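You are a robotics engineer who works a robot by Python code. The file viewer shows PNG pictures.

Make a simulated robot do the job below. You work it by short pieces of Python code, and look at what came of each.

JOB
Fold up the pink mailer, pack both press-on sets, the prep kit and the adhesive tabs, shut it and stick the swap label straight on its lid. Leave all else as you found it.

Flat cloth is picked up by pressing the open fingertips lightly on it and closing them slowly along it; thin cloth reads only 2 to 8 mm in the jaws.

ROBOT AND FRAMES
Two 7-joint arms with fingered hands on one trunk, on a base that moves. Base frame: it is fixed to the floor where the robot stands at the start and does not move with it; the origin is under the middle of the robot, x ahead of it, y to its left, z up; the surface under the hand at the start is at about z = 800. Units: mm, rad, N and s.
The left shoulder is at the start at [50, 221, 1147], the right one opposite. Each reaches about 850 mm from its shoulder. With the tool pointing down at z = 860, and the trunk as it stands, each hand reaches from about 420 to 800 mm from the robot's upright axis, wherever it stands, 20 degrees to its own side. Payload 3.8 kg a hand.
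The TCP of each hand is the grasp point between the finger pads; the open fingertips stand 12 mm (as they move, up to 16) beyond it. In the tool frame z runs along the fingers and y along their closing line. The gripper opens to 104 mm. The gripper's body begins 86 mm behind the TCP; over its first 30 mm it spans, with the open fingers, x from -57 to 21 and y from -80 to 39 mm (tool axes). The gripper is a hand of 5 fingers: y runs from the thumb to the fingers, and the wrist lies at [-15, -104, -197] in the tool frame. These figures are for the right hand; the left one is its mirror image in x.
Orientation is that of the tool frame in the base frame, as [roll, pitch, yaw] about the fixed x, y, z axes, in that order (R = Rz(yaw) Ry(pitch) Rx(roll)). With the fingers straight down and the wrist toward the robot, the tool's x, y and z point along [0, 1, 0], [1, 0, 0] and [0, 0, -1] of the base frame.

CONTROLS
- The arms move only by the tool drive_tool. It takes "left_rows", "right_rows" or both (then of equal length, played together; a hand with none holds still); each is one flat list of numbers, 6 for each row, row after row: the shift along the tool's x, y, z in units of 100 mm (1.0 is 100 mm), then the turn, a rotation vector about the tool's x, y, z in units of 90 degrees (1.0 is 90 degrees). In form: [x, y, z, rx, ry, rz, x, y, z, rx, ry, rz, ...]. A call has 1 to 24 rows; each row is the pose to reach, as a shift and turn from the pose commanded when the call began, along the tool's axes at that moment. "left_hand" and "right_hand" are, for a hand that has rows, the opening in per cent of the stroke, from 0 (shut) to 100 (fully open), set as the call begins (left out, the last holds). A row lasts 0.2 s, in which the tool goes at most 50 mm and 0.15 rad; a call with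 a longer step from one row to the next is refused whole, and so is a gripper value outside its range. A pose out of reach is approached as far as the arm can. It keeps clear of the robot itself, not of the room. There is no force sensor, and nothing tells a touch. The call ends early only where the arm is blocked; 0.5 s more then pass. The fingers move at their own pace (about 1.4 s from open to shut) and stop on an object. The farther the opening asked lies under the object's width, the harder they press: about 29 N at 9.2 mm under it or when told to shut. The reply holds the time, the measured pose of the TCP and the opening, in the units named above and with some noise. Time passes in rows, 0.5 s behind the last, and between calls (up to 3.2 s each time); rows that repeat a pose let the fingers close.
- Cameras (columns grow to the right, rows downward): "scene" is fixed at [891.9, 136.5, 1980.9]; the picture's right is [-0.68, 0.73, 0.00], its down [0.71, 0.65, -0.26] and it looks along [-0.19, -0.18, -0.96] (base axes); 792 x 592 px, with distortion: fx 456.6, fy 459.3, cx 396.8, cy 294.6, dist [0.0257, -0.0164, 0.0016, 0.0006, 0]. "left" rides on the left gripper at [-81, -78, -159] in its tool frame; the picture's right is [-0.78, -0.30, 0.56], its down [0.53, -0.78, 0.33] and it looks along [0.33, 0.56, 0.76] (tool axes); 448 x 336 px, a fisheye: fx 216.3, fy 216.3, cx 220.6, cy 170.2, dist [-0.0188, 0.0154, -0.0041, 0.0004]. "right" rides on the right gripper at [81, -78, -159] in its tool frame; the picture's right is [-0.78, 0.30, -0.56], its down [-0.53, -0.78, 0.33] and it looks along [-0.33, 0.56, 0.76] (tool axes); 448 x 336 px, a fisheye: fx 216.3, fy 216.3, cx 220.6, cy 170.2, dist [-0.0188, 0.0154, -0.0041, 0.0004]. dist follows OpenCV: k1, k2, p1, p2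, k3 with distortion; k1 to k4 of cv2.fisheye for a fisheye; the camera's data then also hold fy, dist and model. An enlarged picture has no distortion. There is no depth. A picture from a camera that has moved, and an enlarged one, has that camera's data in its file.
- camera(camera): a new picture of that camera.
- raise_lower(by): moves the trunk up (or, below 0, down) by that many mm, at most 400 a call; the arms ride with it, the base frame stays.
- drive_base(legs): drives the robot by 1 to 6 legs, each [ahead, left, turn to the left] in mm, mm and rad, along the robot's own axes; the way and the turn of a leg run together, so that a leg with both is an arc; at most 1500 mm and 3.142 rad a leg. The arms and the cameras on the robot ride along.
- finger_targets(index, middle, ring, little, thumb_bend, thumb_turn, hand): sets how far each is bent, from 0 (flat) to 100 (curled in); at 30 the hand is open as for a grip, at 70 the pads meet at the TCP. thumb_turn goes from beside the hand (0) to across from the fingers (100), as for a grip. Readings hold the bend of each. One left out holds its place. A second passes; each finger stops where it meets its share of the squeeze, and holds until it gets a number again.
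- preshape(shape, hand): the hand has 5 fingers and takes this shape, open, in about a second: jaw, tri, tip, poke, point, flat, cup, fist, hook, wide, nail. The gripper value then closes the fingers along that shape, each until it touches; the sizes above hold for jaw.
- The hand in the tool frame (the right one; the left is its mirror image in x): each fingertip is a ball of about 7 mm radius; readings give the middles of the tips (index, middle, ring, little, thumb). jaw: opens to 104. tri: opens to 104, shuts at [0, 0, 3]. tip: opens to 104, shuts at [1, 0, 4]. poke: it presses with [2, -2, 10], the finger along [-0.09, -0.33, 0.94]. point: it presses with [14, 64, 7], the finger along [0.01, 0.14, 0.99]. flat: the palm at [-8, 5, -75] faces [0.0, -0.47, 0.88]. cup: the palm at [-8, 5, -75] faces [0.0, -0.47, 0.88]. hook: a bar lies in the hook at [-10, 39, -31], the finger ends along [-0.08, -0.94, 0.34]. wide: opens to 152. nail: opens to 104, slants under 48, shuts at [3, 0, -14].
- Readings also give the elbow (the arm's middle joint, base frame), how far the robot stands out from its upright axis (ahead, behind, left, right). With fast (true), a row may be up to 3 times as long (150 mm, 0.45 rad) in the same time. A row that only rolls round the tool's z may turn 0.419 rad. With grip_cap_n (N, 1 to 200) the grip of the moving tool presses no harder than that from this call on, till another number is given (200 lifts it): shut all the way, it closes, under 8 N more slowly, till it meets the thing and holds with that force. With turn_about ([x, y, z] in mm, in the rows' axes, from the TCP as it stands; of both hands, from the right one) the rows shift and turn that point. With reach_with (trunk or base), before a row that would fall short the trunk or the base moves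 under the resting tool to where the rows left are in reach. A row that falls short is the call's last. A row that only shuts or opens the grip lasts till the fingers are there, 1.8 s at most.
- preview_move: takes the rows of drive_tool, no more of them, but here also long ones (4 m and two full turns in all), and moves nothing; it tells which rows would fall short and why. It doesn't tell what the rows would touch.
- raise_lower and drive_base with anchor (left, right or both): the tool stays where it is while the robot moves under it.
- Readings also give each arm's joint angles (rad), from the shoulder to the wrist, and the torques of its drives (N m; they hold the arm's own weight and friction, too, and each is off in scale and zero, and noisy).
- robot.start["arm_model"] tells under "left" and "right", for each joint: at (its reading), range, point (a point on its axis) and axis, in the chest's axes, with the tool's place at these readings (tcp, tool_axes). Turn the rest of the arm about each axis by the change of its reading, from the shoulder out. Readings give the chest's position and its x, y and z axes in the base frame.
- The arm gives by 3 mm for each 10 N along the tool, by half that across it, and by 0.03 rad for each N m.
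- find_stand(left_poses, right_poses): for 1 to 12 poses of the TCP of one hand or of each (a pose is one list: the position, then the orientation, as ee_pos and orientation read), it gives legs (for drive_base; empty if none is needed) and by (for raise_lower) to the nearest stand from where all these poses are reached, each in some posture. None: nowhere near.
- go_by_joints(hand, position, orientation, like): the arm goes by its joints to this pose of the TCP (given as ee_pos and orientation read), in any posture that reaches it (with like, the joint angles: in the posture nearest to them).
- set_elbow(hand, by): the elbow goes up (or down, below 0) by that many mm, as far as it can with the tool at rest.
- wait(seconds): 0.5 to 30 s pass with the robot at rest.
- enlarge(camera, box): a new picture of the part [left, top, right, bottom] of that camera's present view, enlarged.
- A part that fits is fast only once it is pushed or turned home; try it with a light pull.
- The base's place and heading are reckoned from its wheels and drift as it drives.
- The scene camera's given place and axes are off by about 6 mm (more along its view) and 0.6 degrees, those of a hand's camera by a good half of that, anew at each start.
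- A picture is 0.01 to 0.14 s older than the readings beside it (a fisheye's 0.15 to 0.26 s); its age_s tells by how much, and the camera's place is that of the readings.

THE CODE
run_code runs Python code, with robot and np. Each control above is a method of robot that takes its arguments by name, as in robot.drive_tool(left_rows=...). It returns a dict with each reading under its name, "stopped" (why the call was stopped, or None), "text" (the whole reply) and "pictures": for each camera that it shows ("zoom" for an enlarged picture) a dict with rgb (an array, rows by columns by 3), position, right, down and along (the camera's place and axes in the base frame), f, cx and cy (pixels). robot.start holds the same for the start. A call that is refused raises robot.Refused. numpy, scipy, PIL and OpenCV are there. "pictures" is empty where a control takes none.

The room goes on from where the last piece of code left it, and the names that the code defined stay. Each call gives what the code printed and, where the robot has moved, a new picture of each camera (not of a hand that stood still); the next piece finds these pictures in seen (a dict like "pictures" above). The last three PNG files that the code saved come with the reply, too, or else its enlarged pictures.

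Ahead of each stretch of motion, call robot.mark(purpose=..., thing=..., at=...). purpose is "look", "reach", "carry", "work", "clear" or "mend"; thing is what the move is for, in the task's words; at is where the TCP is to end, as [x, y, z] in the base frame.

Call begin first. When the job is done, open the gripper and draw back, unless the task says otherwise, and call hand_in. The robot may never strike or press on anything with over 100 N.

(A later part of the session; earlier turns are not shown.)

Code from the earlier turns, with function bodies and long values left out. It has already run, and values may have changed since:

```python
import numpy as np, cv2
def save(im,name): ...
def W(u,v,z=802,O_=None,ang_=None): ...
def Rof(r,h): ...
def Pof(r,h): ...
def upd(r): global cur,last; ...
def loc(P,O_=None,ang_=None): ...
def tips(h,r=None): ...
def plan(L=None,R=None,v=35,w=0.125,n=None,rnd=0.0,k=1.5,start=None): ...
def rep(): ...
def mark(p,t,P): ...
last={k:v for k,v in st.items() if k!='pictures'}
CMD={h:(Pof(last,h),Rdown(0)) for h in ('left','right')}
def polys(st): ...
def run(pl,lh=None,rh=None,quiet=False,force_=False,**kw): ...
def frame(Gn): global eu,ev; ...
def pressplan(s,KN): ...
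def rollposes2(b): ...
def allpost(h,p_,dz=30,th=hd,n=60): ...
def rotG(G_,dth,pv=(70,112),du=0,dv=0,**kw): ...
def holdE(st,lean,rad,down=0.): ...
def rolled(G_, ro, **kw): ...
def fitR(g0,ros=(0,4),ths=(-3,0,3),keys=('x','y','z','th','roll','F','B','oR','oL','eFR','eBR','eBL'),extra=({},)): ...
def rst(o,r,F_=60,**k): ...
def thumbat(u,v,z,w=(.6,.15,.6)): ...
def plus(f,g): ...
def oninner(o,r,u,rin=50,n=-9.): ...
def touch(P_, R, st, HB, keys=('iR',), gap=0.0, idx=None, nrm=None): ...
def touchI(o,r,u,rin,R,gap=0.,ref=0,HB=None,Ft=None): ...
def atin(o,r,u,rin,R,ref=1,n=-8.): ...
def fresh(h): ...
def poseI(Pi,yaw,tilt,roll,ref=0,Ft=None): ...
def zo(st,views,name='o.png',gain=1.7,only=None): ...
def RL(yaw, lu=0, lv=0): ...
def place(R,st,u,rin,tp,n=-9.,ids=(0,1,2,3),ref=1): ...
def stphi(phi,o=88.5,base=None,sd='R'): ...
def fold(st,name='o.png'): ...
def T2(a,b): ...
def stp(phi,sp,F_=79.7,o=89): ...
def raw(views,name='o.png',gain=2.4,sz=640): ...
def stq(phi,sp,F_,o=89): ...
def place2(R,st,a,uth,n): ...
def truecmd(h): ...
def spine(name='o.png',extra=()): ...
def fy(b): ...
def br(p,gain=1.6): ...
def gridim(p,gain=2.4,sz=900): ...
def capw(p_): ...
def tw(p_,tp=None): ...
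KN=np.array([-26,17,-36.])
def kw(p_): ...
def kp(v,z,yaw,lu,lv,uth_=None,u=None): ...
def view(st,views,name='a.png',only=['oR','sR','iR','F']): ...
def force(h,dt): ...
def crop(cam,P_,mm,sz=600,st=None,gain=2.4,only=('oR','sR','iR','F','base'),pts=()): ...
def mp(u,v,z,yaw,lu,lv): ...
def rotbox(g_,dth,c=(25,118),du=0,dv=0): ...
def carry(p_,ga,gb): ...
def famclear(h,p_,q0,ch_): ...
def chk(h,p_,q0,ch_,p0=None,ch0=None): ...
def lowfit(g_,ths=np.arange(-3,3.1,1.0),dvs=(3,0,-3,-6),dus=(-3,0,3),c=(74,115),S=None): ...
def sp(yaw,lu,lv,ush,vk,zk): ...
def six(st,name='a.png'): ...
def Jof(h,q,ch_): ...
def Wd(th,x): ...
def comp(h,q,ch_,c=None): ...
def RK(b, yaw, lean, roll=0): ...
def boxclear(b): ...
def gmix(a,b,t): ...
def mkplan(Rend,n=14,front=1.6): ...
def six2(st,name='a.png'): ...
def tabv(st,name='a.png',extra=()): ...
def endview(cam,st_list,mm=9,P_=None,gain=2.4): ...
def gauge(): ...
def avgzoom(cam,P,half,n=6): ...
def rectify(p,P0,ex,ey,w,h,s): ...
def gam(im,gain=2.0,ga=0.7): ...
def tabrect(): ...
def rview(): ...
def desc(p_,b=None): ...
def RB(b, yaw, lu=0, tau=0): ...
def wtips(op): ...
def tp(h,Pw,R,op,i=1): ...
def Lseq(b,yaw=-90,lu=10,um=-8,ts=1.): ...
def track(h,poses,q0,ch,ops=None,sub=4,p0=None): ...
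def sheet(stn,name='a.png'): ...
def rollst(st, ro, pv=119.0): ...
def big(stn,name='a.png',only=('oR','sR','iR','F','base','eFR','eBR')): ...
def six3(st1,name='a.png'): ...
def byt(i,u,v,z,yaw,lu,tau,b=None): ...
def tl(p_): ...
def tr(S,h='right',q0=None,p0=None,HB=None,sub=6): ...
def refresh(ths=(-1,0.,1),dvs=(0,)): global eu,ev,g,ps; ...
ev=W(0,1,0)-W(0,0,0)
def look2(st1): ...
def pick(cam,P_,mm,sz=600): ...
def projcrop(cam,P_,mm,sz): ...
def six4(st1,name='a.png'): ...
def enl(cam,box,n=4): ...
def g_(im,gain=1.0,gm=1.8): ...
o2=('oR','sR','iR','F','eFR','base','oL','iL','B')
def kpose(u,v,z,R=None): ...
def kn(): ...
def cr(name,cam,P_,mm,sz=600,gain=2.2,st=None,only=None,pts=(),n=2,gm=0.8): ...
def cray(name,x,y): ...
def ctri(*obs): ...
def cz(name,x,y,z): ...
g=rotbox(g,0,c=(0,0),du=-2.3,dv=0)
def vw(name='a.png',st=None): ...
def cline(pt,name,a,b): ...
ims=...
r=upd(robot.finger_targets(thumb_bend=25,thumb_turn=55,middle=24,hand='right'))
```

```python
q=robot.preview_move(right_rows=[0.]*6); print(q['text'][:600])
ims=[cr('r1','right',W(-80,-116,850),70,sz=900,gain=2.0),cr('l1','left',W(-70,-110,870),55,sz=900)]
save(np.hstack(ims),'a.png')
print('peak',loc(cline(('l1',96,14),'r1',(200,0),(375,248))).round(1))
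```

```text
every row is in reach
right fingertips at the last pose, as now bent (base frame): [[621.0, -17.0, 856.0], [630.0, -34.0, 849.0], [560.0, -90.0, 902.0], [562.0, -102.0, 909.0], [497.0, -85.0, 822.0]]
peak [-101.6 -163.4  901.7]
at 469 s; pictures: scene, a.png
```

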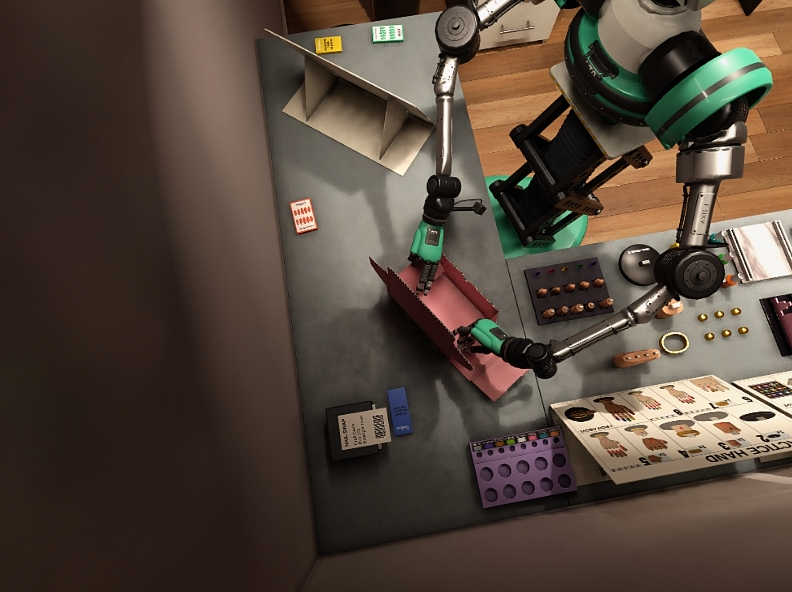

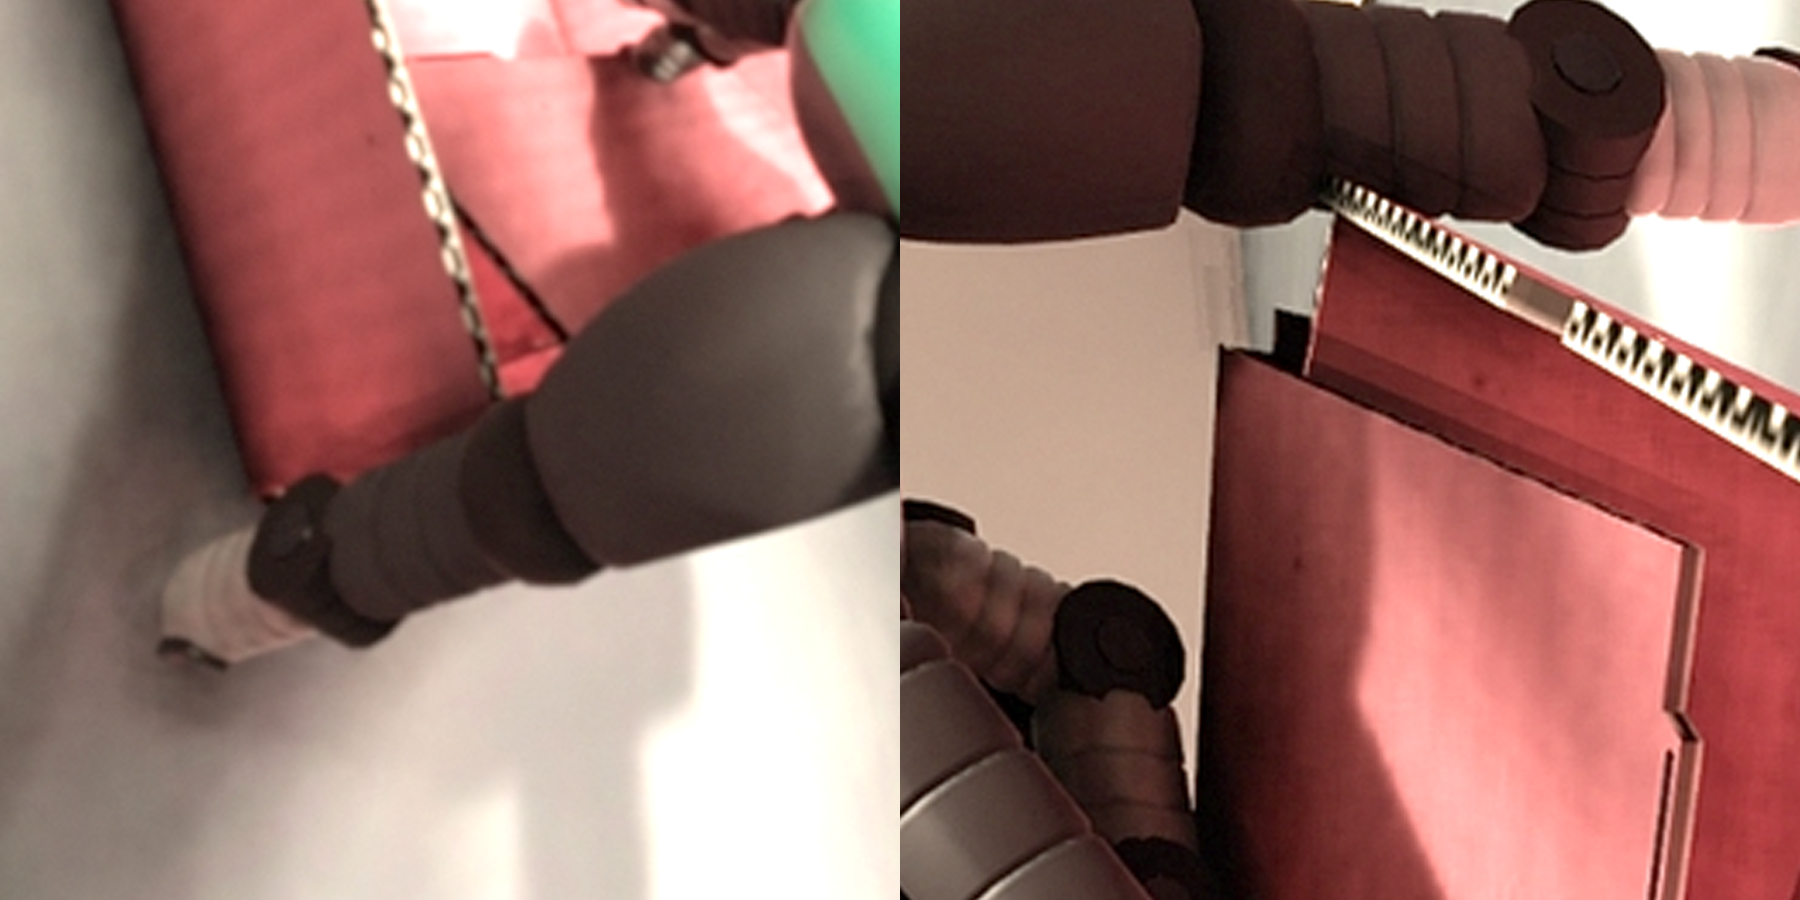

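```python
def ft(**k):
    global r
    r=upd(robot.finger_targets(hand='right',**k))
    d=loc(Pof(last,'right'))-loc(CMD['right'][0])
    print('bend',r['right_bend'],'dev',d.round(1),'KN',kn(),'tips',loc(tips('right'))[[0,1,4]].round().tolist())
def vw2(name='a.png'):
    ims=[cr('r1','right',W(-70,-100,850),70,sz=900,gain=2.0),cr('l1','left',W(-50,-105,850),60,sz=900)]
    save(np.hstack(ims),name)
ft(thumb_bend=48,thumb_turn=58)
vw2()
```

```text
bend [15.0, 24.0, 100.0, 100.0, 35.0, 61.0] dev [-1.1  4.3  2.3] KN [ -19.9 -107.2  883.9] tips [[11.0, -42.0, 859.0], [18.0, -62.0, 849.0], [-112.0, -75.0, 833.0]]
at 470 s; pictures: scene, right, a.png
```

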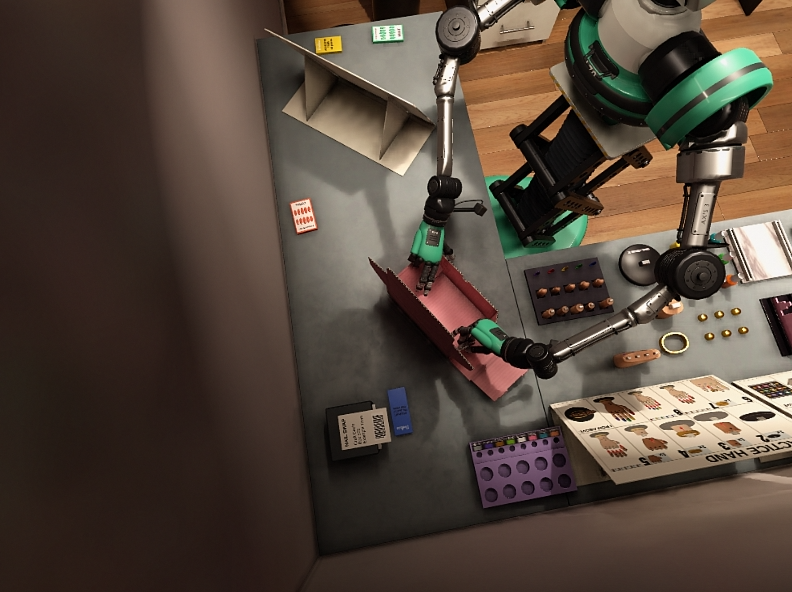

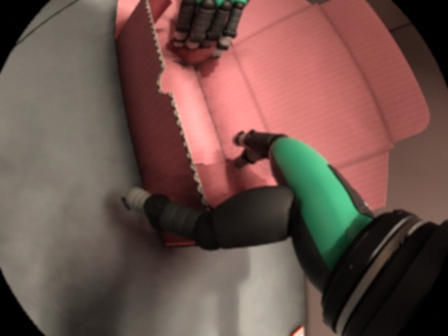

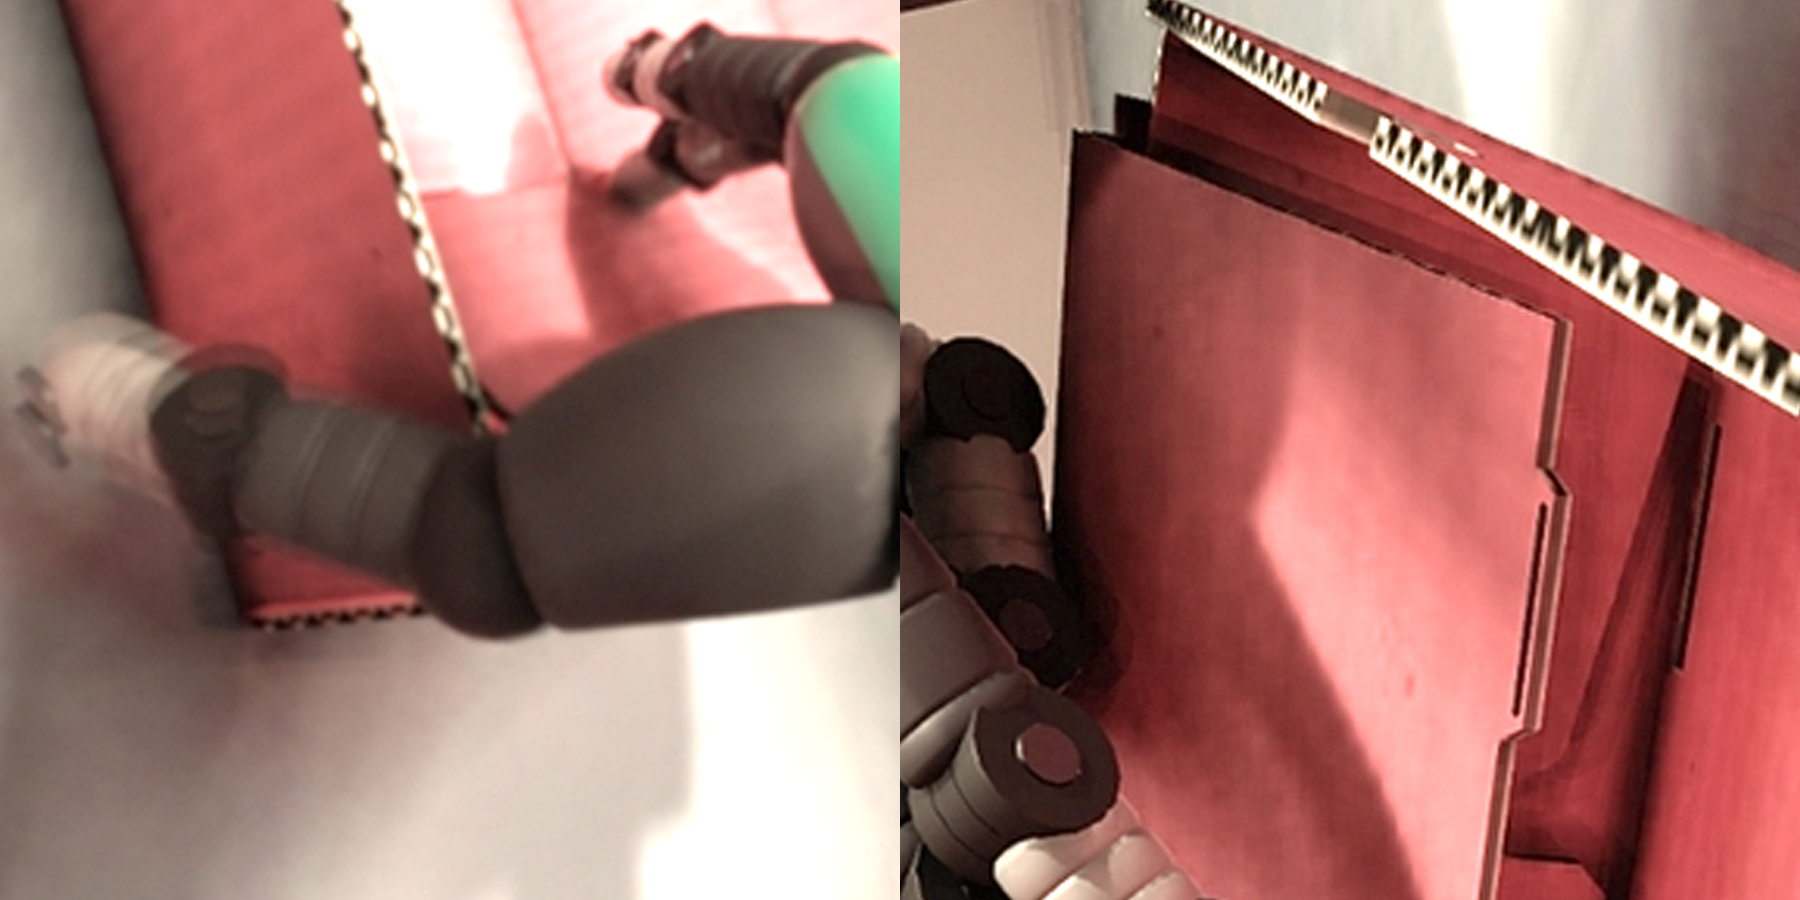

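```python
mark('work','pink mailer: front wall upright',CMD['right'][0])
ft(thumb_bend=66,thumb_turn=64)
vw2()
```

```text
bend [15.0, 27.0, 100.0, 100.0, 62.0, 63.0] dev [-2.8  1.   3.6] KN [ -21.4 -110.   885.1] tips [[9.0, -44.0, 860.0], [14.0, -70.0, 848.0], [-80.0, -72.0, 837.0]]
at 472 s; pictures: scene, right, a.png
```

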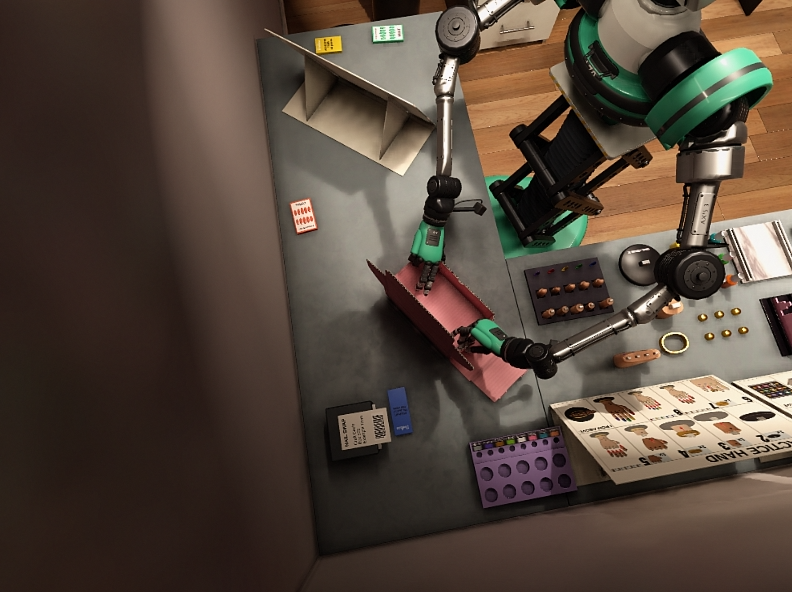

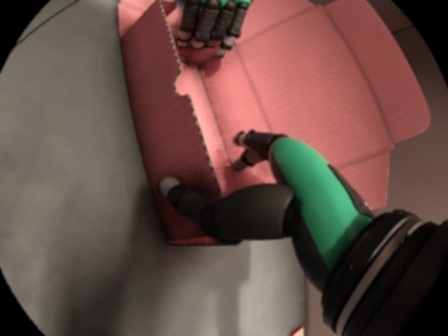

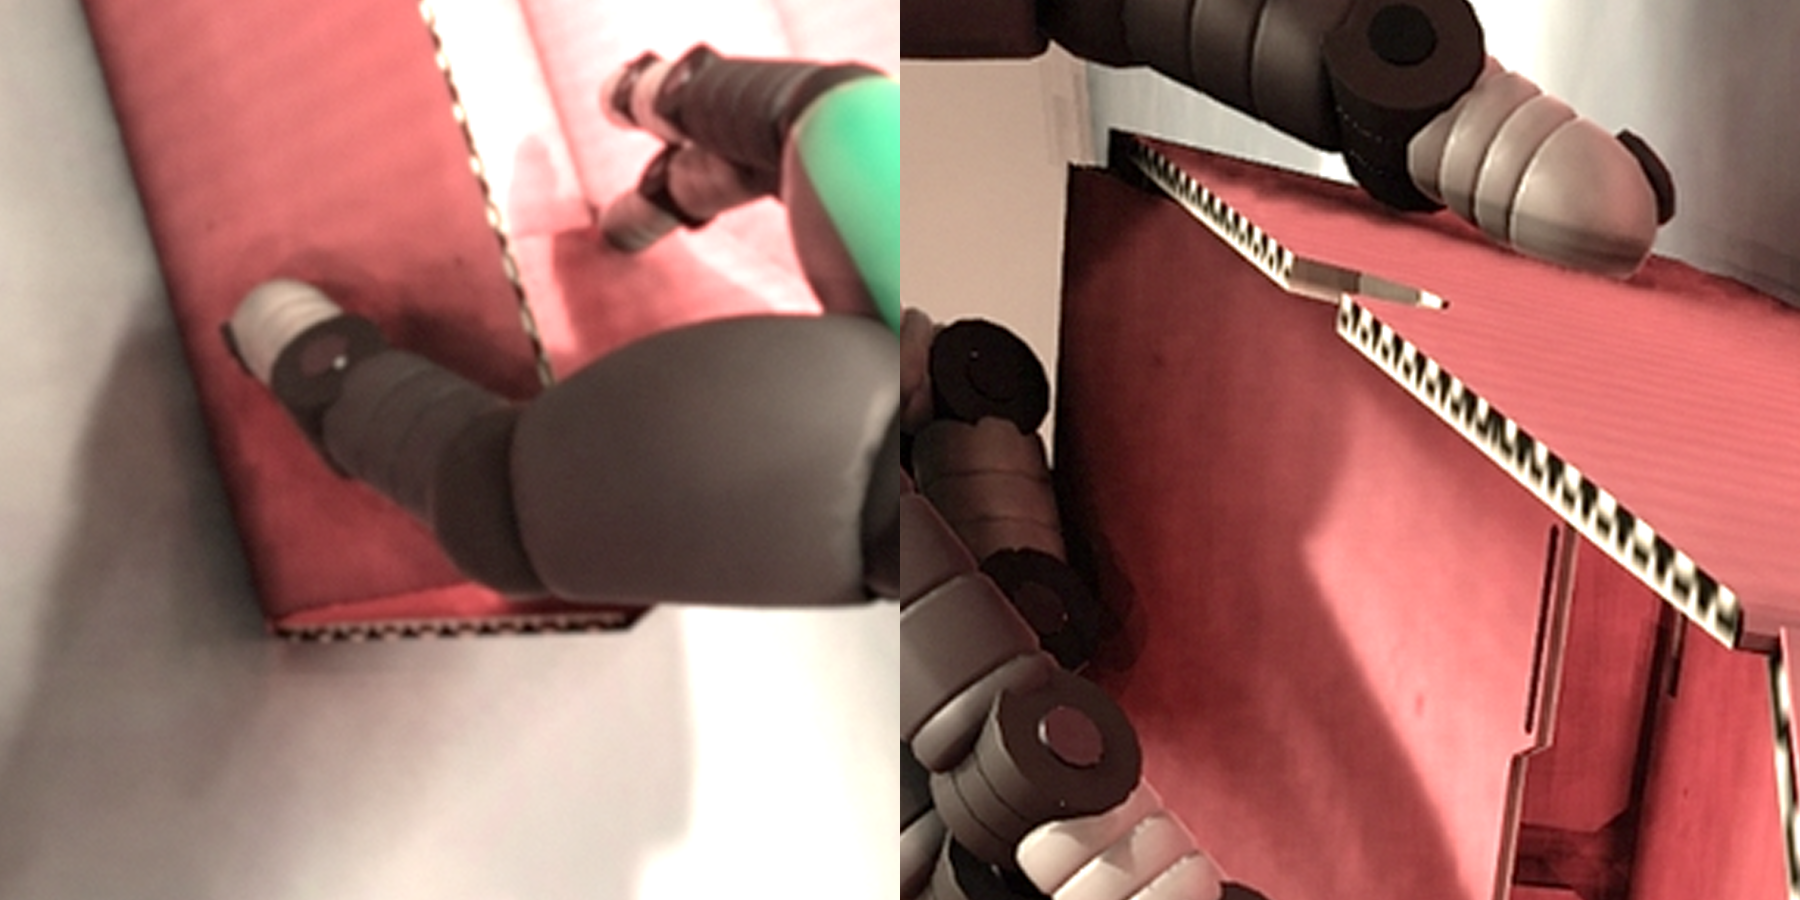

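```python
ims=[cr('r2','right',W(-74,-116,803),22,gain=2),cr('s2','scene',W(74,-120,840),30),cr('s3','scene',W(-75,0,876),40),
cr('r3','right',W(-74,-122,876),22,gain=3),cr('l2','left',W(-74,-120,876),15,gain=3.5),cr('s4','scene',W(-20,-100,870),70,gain=2)]
save(np.vstack([np.hstack(ims[:3]),np.hstack(ims[3:])]),'a.png')
print({k:v.shape for k,v in polys(g).items()})
import itertools
gf=dict(g,x=0,y=0,z=0,th=0,**{k:0 for k in ['F','eFL','eFR','B','eBL','eBR','oL','rL','lid','oR','sR','iR','dL']})
for k in ('base','F','eFR','oR','sR','iR','B','lid','dR','T'): print(k,polys(gf)[k][:,:2].round(1).tolist())
```

```text
{'base': (4, 3), 'F': (11, 3), 'B': (4, 3), 'lid': (4, 3), 'T': (10, 3), 'eFL': (6, 3), 'eBL': (6, 3), 'oL': (6, 3), 'sL': (4, 3), 'iL': (12, 3), 'dL': (10, 3), 'eFR': (6, 3), 'eBR': (6, 3), 'oR': (6, 3), 'sR': (4, 3), 'iR': (12, 3), 'dR': (10, 3)}
base [[-74.5, 118.5], [74.5, 118.5], [74.5, -118.5], [-74.5, -118.5]]
F [[-74.5, 116.0], [-147.5, 116.0], [-147.5, 11.0], [-142.0, 9.5], [-138.0, 5.5], [-136.5, 0.0], [-138.0, -5.5], [-142.0, -9.5], [-147.5, -11.0], [-147.5, -116.0], [-74.5, -116.0]]
eFR [[-77.5, -115.0], [-77.5, -181.5], [-81.5, -185.5], [-129.5, -185.5], [-142.5, -160.0], [-145.5, -115.0]]
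oR [[-74.5, -118.5], [-76.0, -122.0], [-76.0, -192.5], [76.0, -192.5], [76.0, -122.0], [74.5, -118.5]]
sR [[-71.7, -192.5], [-71.7, -198.5], [71.7, -198.5], [71.7, -192.5]]
iR [[-71.7, -198.5], [-69.0, -270.0], [-53.5, -270.0], [-51.5, -273.3], [-27.5, -273.3], [-25.5, -270.0], [25.5, -270.0], [27.5, -273.3], [51.5, -273.3], [53.5, -270.0], [69.0, -270.0], [71.7, -198.5]]
B [[74.5, 116.0], [148.0, 116.0], [148.0, -116.0], [74.5, -116.0]]
lid [[148.0, 107.7], [293.0, 107.7], [293.0, -107.7], [148.0, -107.7]]
dR [[151.0, -107.0], [151.5, -112.0], [154.0, -121.0], [160.0, -131.0], [169.0, -141.0], [181.0, -151.0], [195.0, -161.0], [211.5, -171.2], [263.5, -171.2], [286.0, -107.0]]
T [[293.0, 102.8], [342.0, 102.8], [351.0, 100.0], [357.5, 93.5], [360.0, 85.0], [360.0, -85.0], [357.5, -93.5], [351.0, -100.0], [342.0, -102.8], [293.0, -102.8]]
at 472 s; pictures: a.png
```

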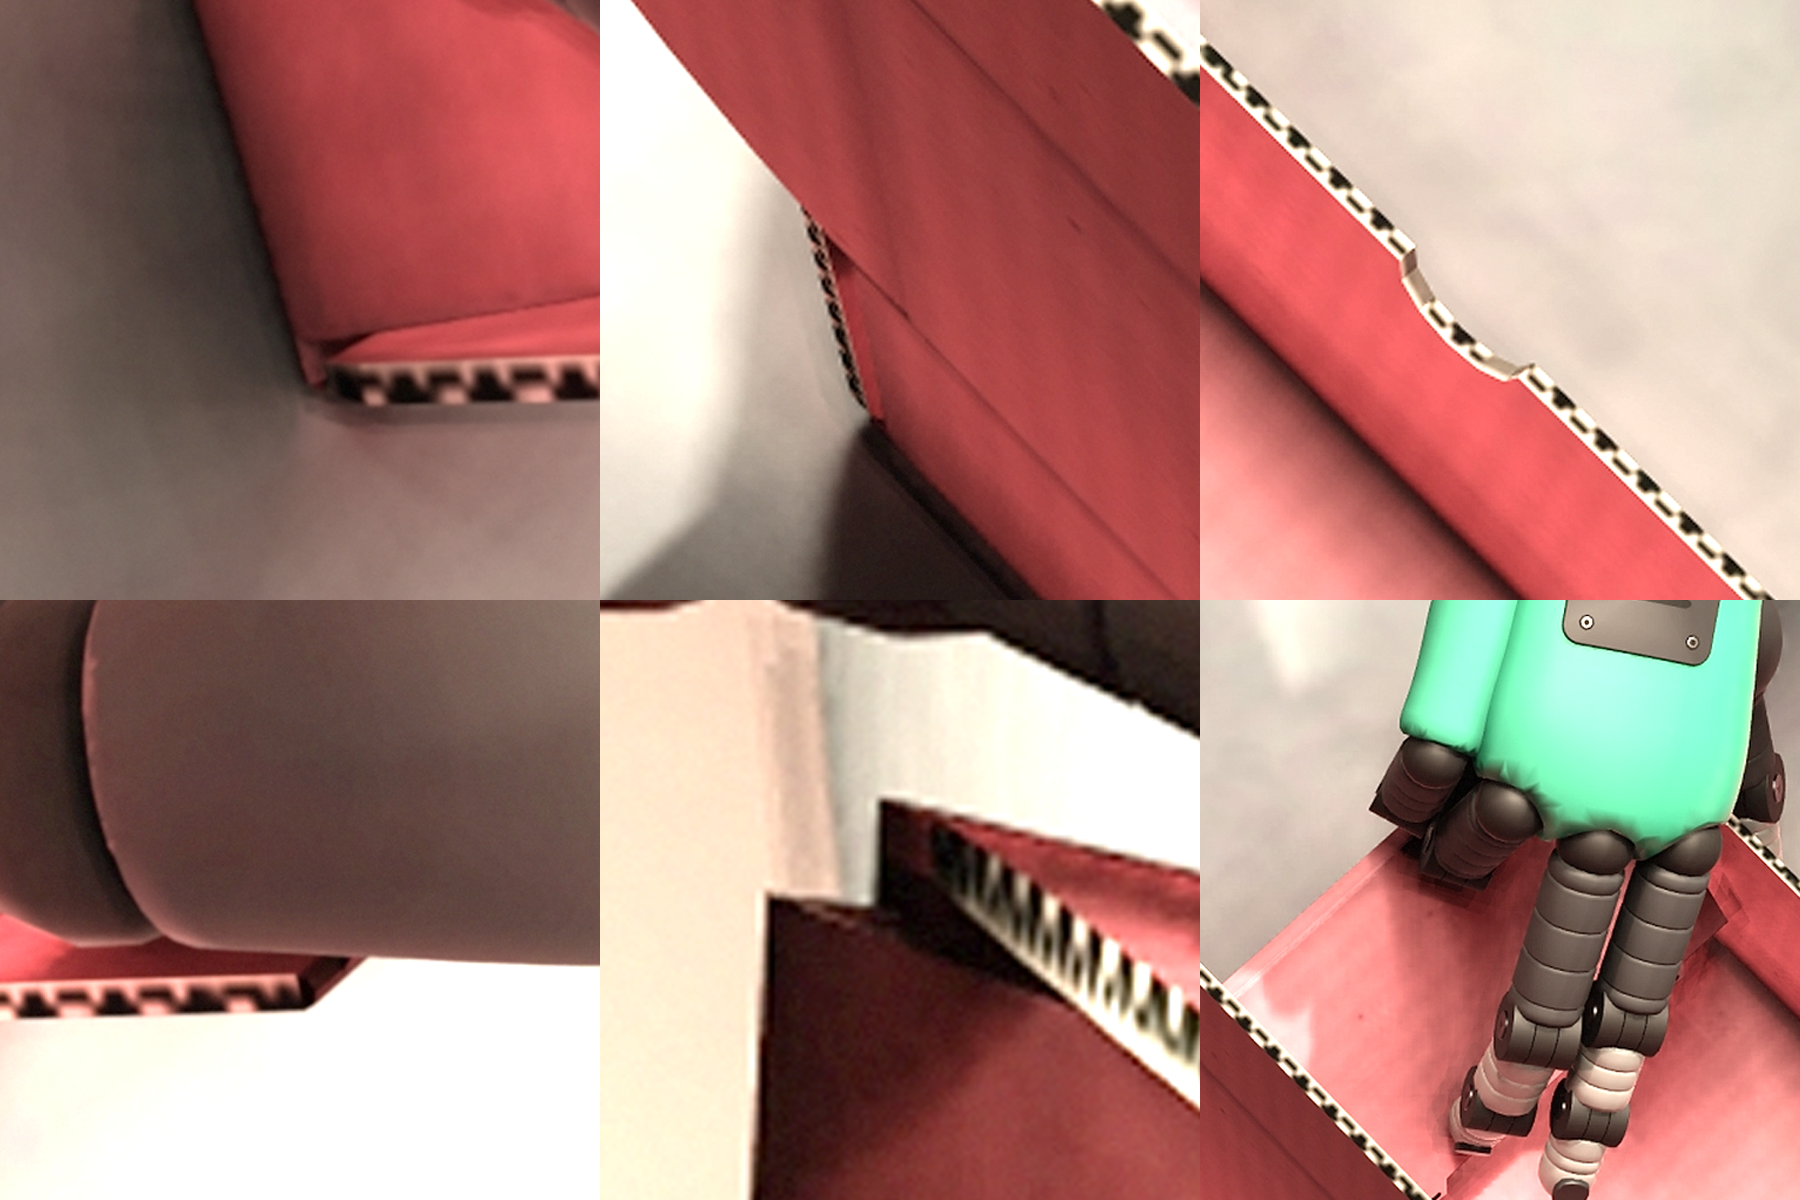

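```python
print('front right base',loc(cz('r2',312,385,802)).round(1),'back right',loc(cz('s2',275,420,802)).round(1),'notch',loc(cz('s3',208,243,876)).round(1),loc(cz('s3',325,370,876)).round(1))
X,e=ctri(('r3',305,378),('l2',280,200)); print('outer top',loc(X).round(1),e)
o,d=cray('l2',168,293); 
for v in (-118,-122): t=(W(0,v,0)-o)@ev/(d@ev); print('peak at v',v,loc(o+d*t).round(1))
print('ridge line scene',loc(cz('s4',35,390,881)).round(1),loc(cz('s4',190,255,881)).round(1))
```

```text
front right base [ -74.3 -121.7  802. ] back right [  77.9 -120.7  802. ] notch [-71.7 -13.9 876. ] [-70.5   9.  876. ]
outer top [ -77.2 -126.4  876.4] [0.2, 0.2]
peak at v -118 [ -73.3 -118.   881.4]
peak at v -122 [ -73. -122.  881.]
ridge line scene [  42.3 -123.8  881. ] [  -6.2 -123.   881. ]
at 472 s; pictures: none, as the robot has not moved
```

```python
mark('work','pink mailer: right inner panel',W(-37,-109,846))
ft(thumb_bend=57)
ft(middle=35)
run(plan(R=[kpose(-20,-114,890)],v=8)); print('KN',kn(), loc(tips('right'))[[0,1,4]].round())
vw2()
```

```text
bend [15.0, 27.0, 100.0, 100.0, 62.0, 63.0] dev [-0.4  0.9  1.6] KN [ -18.9 -110.6  883.1] tips [[12.0, -45.0, 858.0], [17.0, -71.0, 846.0], [-82.0, -77.0, 833.0]]
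bend [15.0, 41.0, 100.0, 100.0, 61.0, 63.0] dev [-1.7  3.   2.3] KN [ -20.2 -108.6  883.7] tips [[10.0, -43.0, 859.0], [-0.0, -79.0, 844.0], [-84.0, -75.0, 834.0]]
L loc [ 19.4 121.5 833.4] dev [-0.7  0.3  0.8] drot [-0.1  0.1  0.1] open 0.0 q [ 0.7   1.   -0.87  1.12  2.08 -0.96 -2.24] elb [ 301.  368. 1116.]
R loc [ -37.2 -107.1  845.8] dev [ 0.9  1.8 -0.5] drot [ 0.1 -0.   0.1] open 88.2 q [ 1.28  0.13 -1.78  1.18 -2.4   0.47 -2.7 ] elb [ 198. -322. 1141.]
  sign clr 33 chest [-14.1, 5.7, 1246.2] t 475.4 stopped None
KN [ -19.1 -112.3  889.4] [[ 11. -47. 865.]
 [  5. -83. 853.]
 [-83. -78. 839.]]
at 476 s; pictures: scene, right, a.png
```

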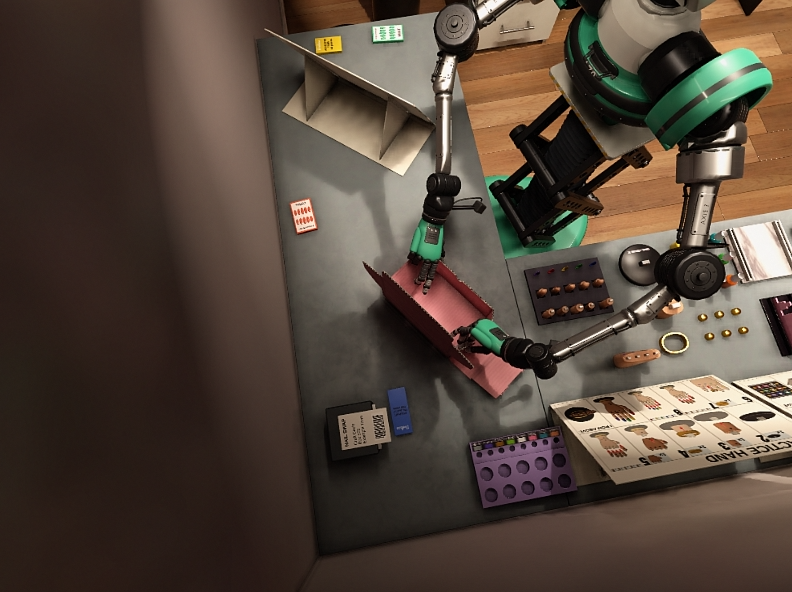

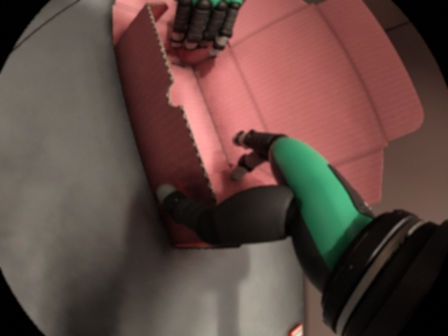

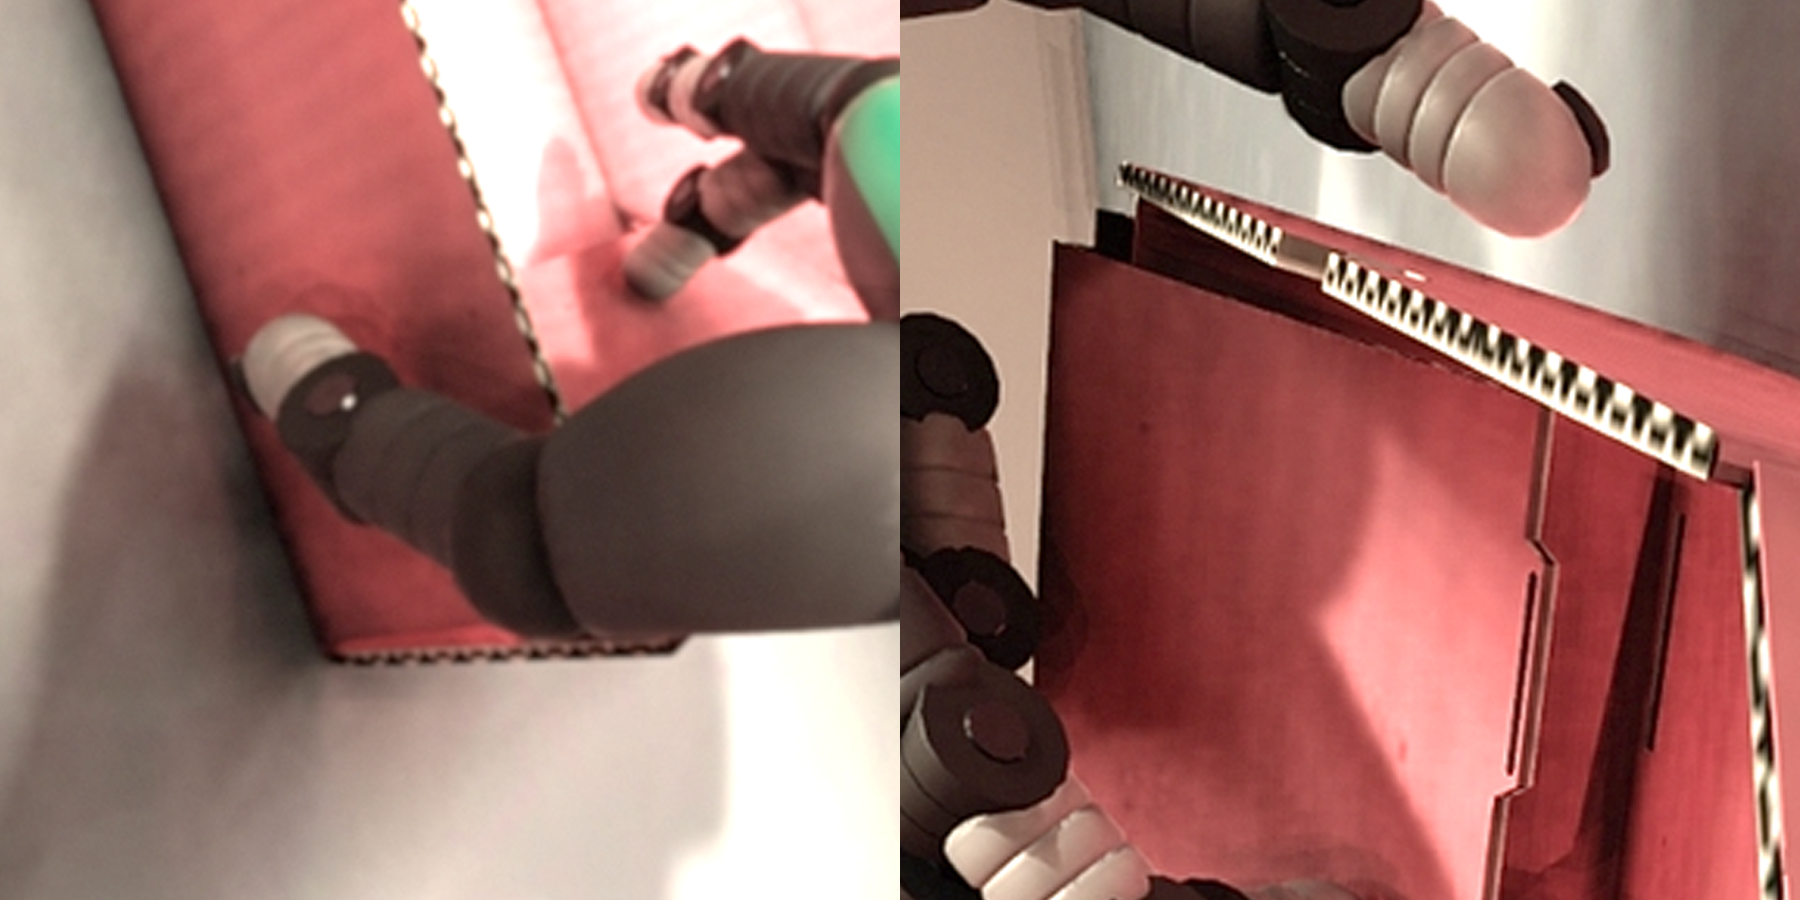

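```python
def six(name='a.png',st=None,du=0,dv=0):
    k=dict(st=st,only=o2)
    ims=[cr('r2','right',W(-74+du,-116+dv,803),22,gain=2,**k),cr('s2','scene',W(74+du,-120+dv,840),30,**k),cr('s3','scene',W(-75+du/2,0+dv,876),40,**k),
    cr('r3','right',W(-74+du,-122+dv,876),22,gain=3,**k),cr('l2','left',W(-74+du,-120+dv,876),15,gain=3.5,**k),cr('s4','scene',W(-5+du,-105+dv,870),70,gain=2,pts=[Pof(last,'right')+Rof(last,'right')@KN],**k)]
    save(np.vstack([np.hstack(ims[:3]),np.hstack(ims[3:])]),name)
six(du=10,dv=-4)
```

```text
at 476 s; pictures: a.png
```

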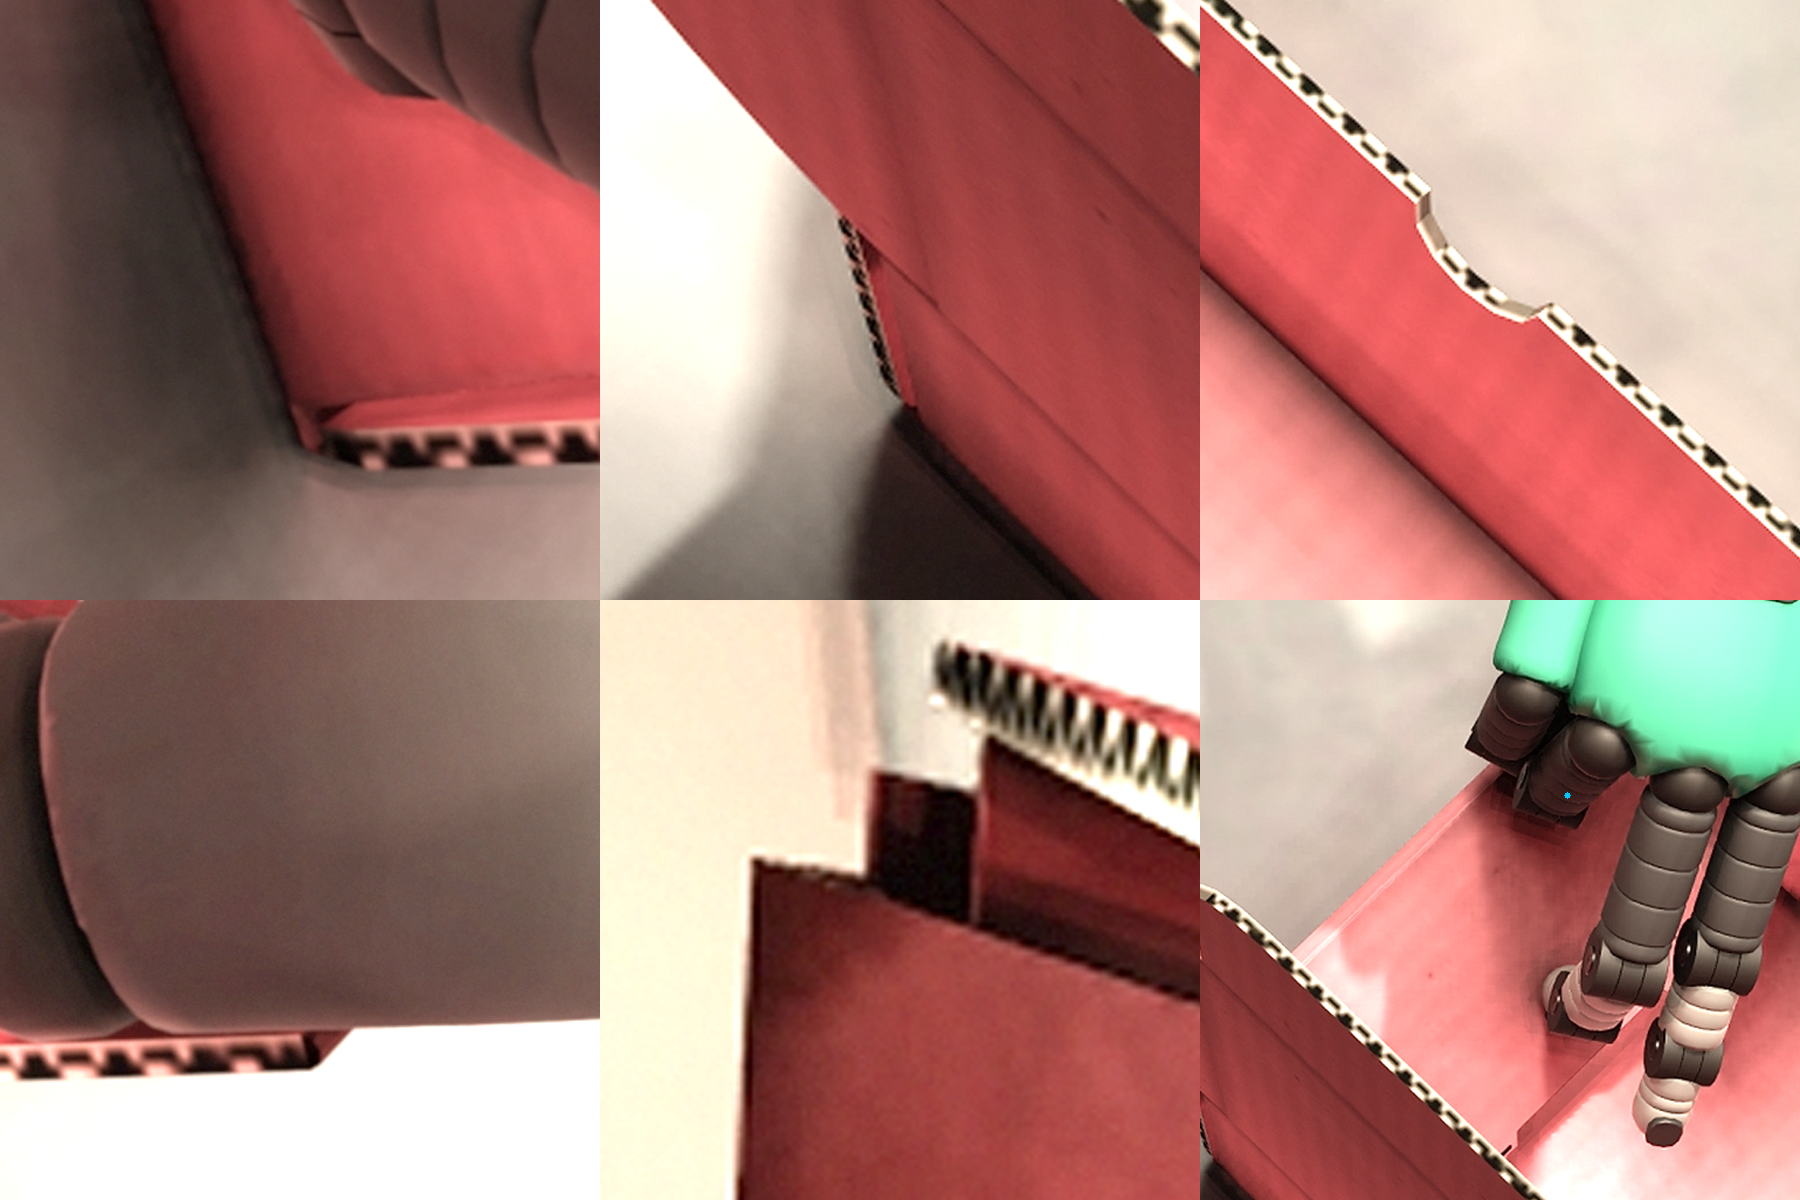

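```python
def setbox(Pf,Pb,offf=(-76.1,-119.6),offb=(76.1,-119.6)):
    global g
    d=(Pb-Pf)[:2]; th=np.arctan2(d[1],d[0]); a=np.array([np.cos(th),np.sin(th)]); b=np.array([-a[1],a[0]])
    c=(Pf+Pb)[:2]/2+119.6*b; print('len %.1f'%np.linalg.norm(d),'dth %.2f'%(np.degrees(th)-g['th']),'centre moved',loc(np.r_[c,0]).round(1)[:2])
    g=dict(g,x=c[0],y=c[1],th=np.degrees(th)); frame(g)
Pf=cz('r2',308,452,802); Pb=cz('s2',312,408,802); print(loc(Pf).round(1),loc(Pb).round(1))
setbox(Pf,Pb)
print('notch',loc(cz('s3',222,185,876)).round(1),loc(cz('s3',345,308,876)).round(1))
X,e=ctri(('r3',312,440),('l2',272,172)); print('outer top',loc(X).round(1),e)
print('ridge line scene',loc(cz('s4',105,360,881)).round(1),loc(cz('s4',275,205,881)).round(1))
print('KN',kn(),loc(tips('right'))[[0,1,4]].round()); rep()
```

```text
[ -66.5 -129.4  802. ] [  84.6 -123.2  802. ]
len 151.2 dth 2.37 centre moved [ 4.1 -6.8]
notch [-78.5 -12.2 876. ] [-77.2  10.9 876. ]
outer top [ -77.4 -124.4  876. ] [0.1, 0.1]
ridge line scene [  41.3 -121.9  881. ] [ -13.1 -120.1  881. ]
KN [ -27.5 -104.5  889.4] [[  6. -40. 865.]
 [ -2. -76. 853.]
 [-90. -68. 839.]]
L loc [ 20.6 127.6 833.4] dev [-0.7  0.3  0.8] drot [-0.1  0.1  0.1] open 0.0 q [ 0.7   1.   -0.87  1.12  2.08 -0.96 -2.24] elb [ 301.  368. 1116.]
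R loc [-45.4 -98.5 845.8] dev [ 1.   1.7 -0.5] drot [ 0.1 -0.   0.1] open 88.2 q [ 1.28  0.13 -1.78  1.18 -2.4   0.47 -2.7 ] elb [ 198. -322. 1141.]
  sign clr 33 chest [-14.1, 5.7, 1246.2] t 475.4 stopped None
at 476 s; pictures: none, as the robot has not moved
```

```python
L0=(CMD['left'][0].copy(),CMD['left'][1].copy())
run(plan(L=[(L0[0]+[0,0,-7],L0[1])],v=8),quiet=True)
run(plan(R=[kpose(-18,-114,891)],v=8)); print('KN',kn(), loc(tips('right'))[[0,1,4]].round())
ft(middle=60)
vw2(); six('b.png')
```

```text
L loc [ 21.1 127.8 829.3] dev [-0.2  0.6  3.7] drot [-0.3 -0.3  0. ] open 0.0 q [ 0.7   0.99 -0.86  1.11  2.08 -0.96 -2.26] elb [ 301.  367. 1115.]
R loc [ -37.5 -106.9  848.7] dev [-1.6  1.2  1.4] drot [ 0.1 -0.   0.2] open 88.8 q [ 1.3   0.12 -1.8   1.13 -2.32  0.43 -2.76] elb [ 199. -320. 1148.]
  sign clr 30 chest [-14.7, 5.7, 1244.9] t 477.8 stopped None
KN [ -19.6 -112.8  892.3] [[ 14. -48. 868.]
 [  6. -87. 854.]
 [-83. -77. 842.]]
bend [15.0, 48.0, 100.0, 100.0, 53.0, 64.0] dev [-0.8  0.3  2.2] KN [ -18.9 -113.8  893.2] tips [[14.0, -49.0, 868.0], [-1.0, -93.0, 854.0], [-82.0, -79.0, 843.0]]
at 479 s; pictures: scene, right, a.png, b.png
```

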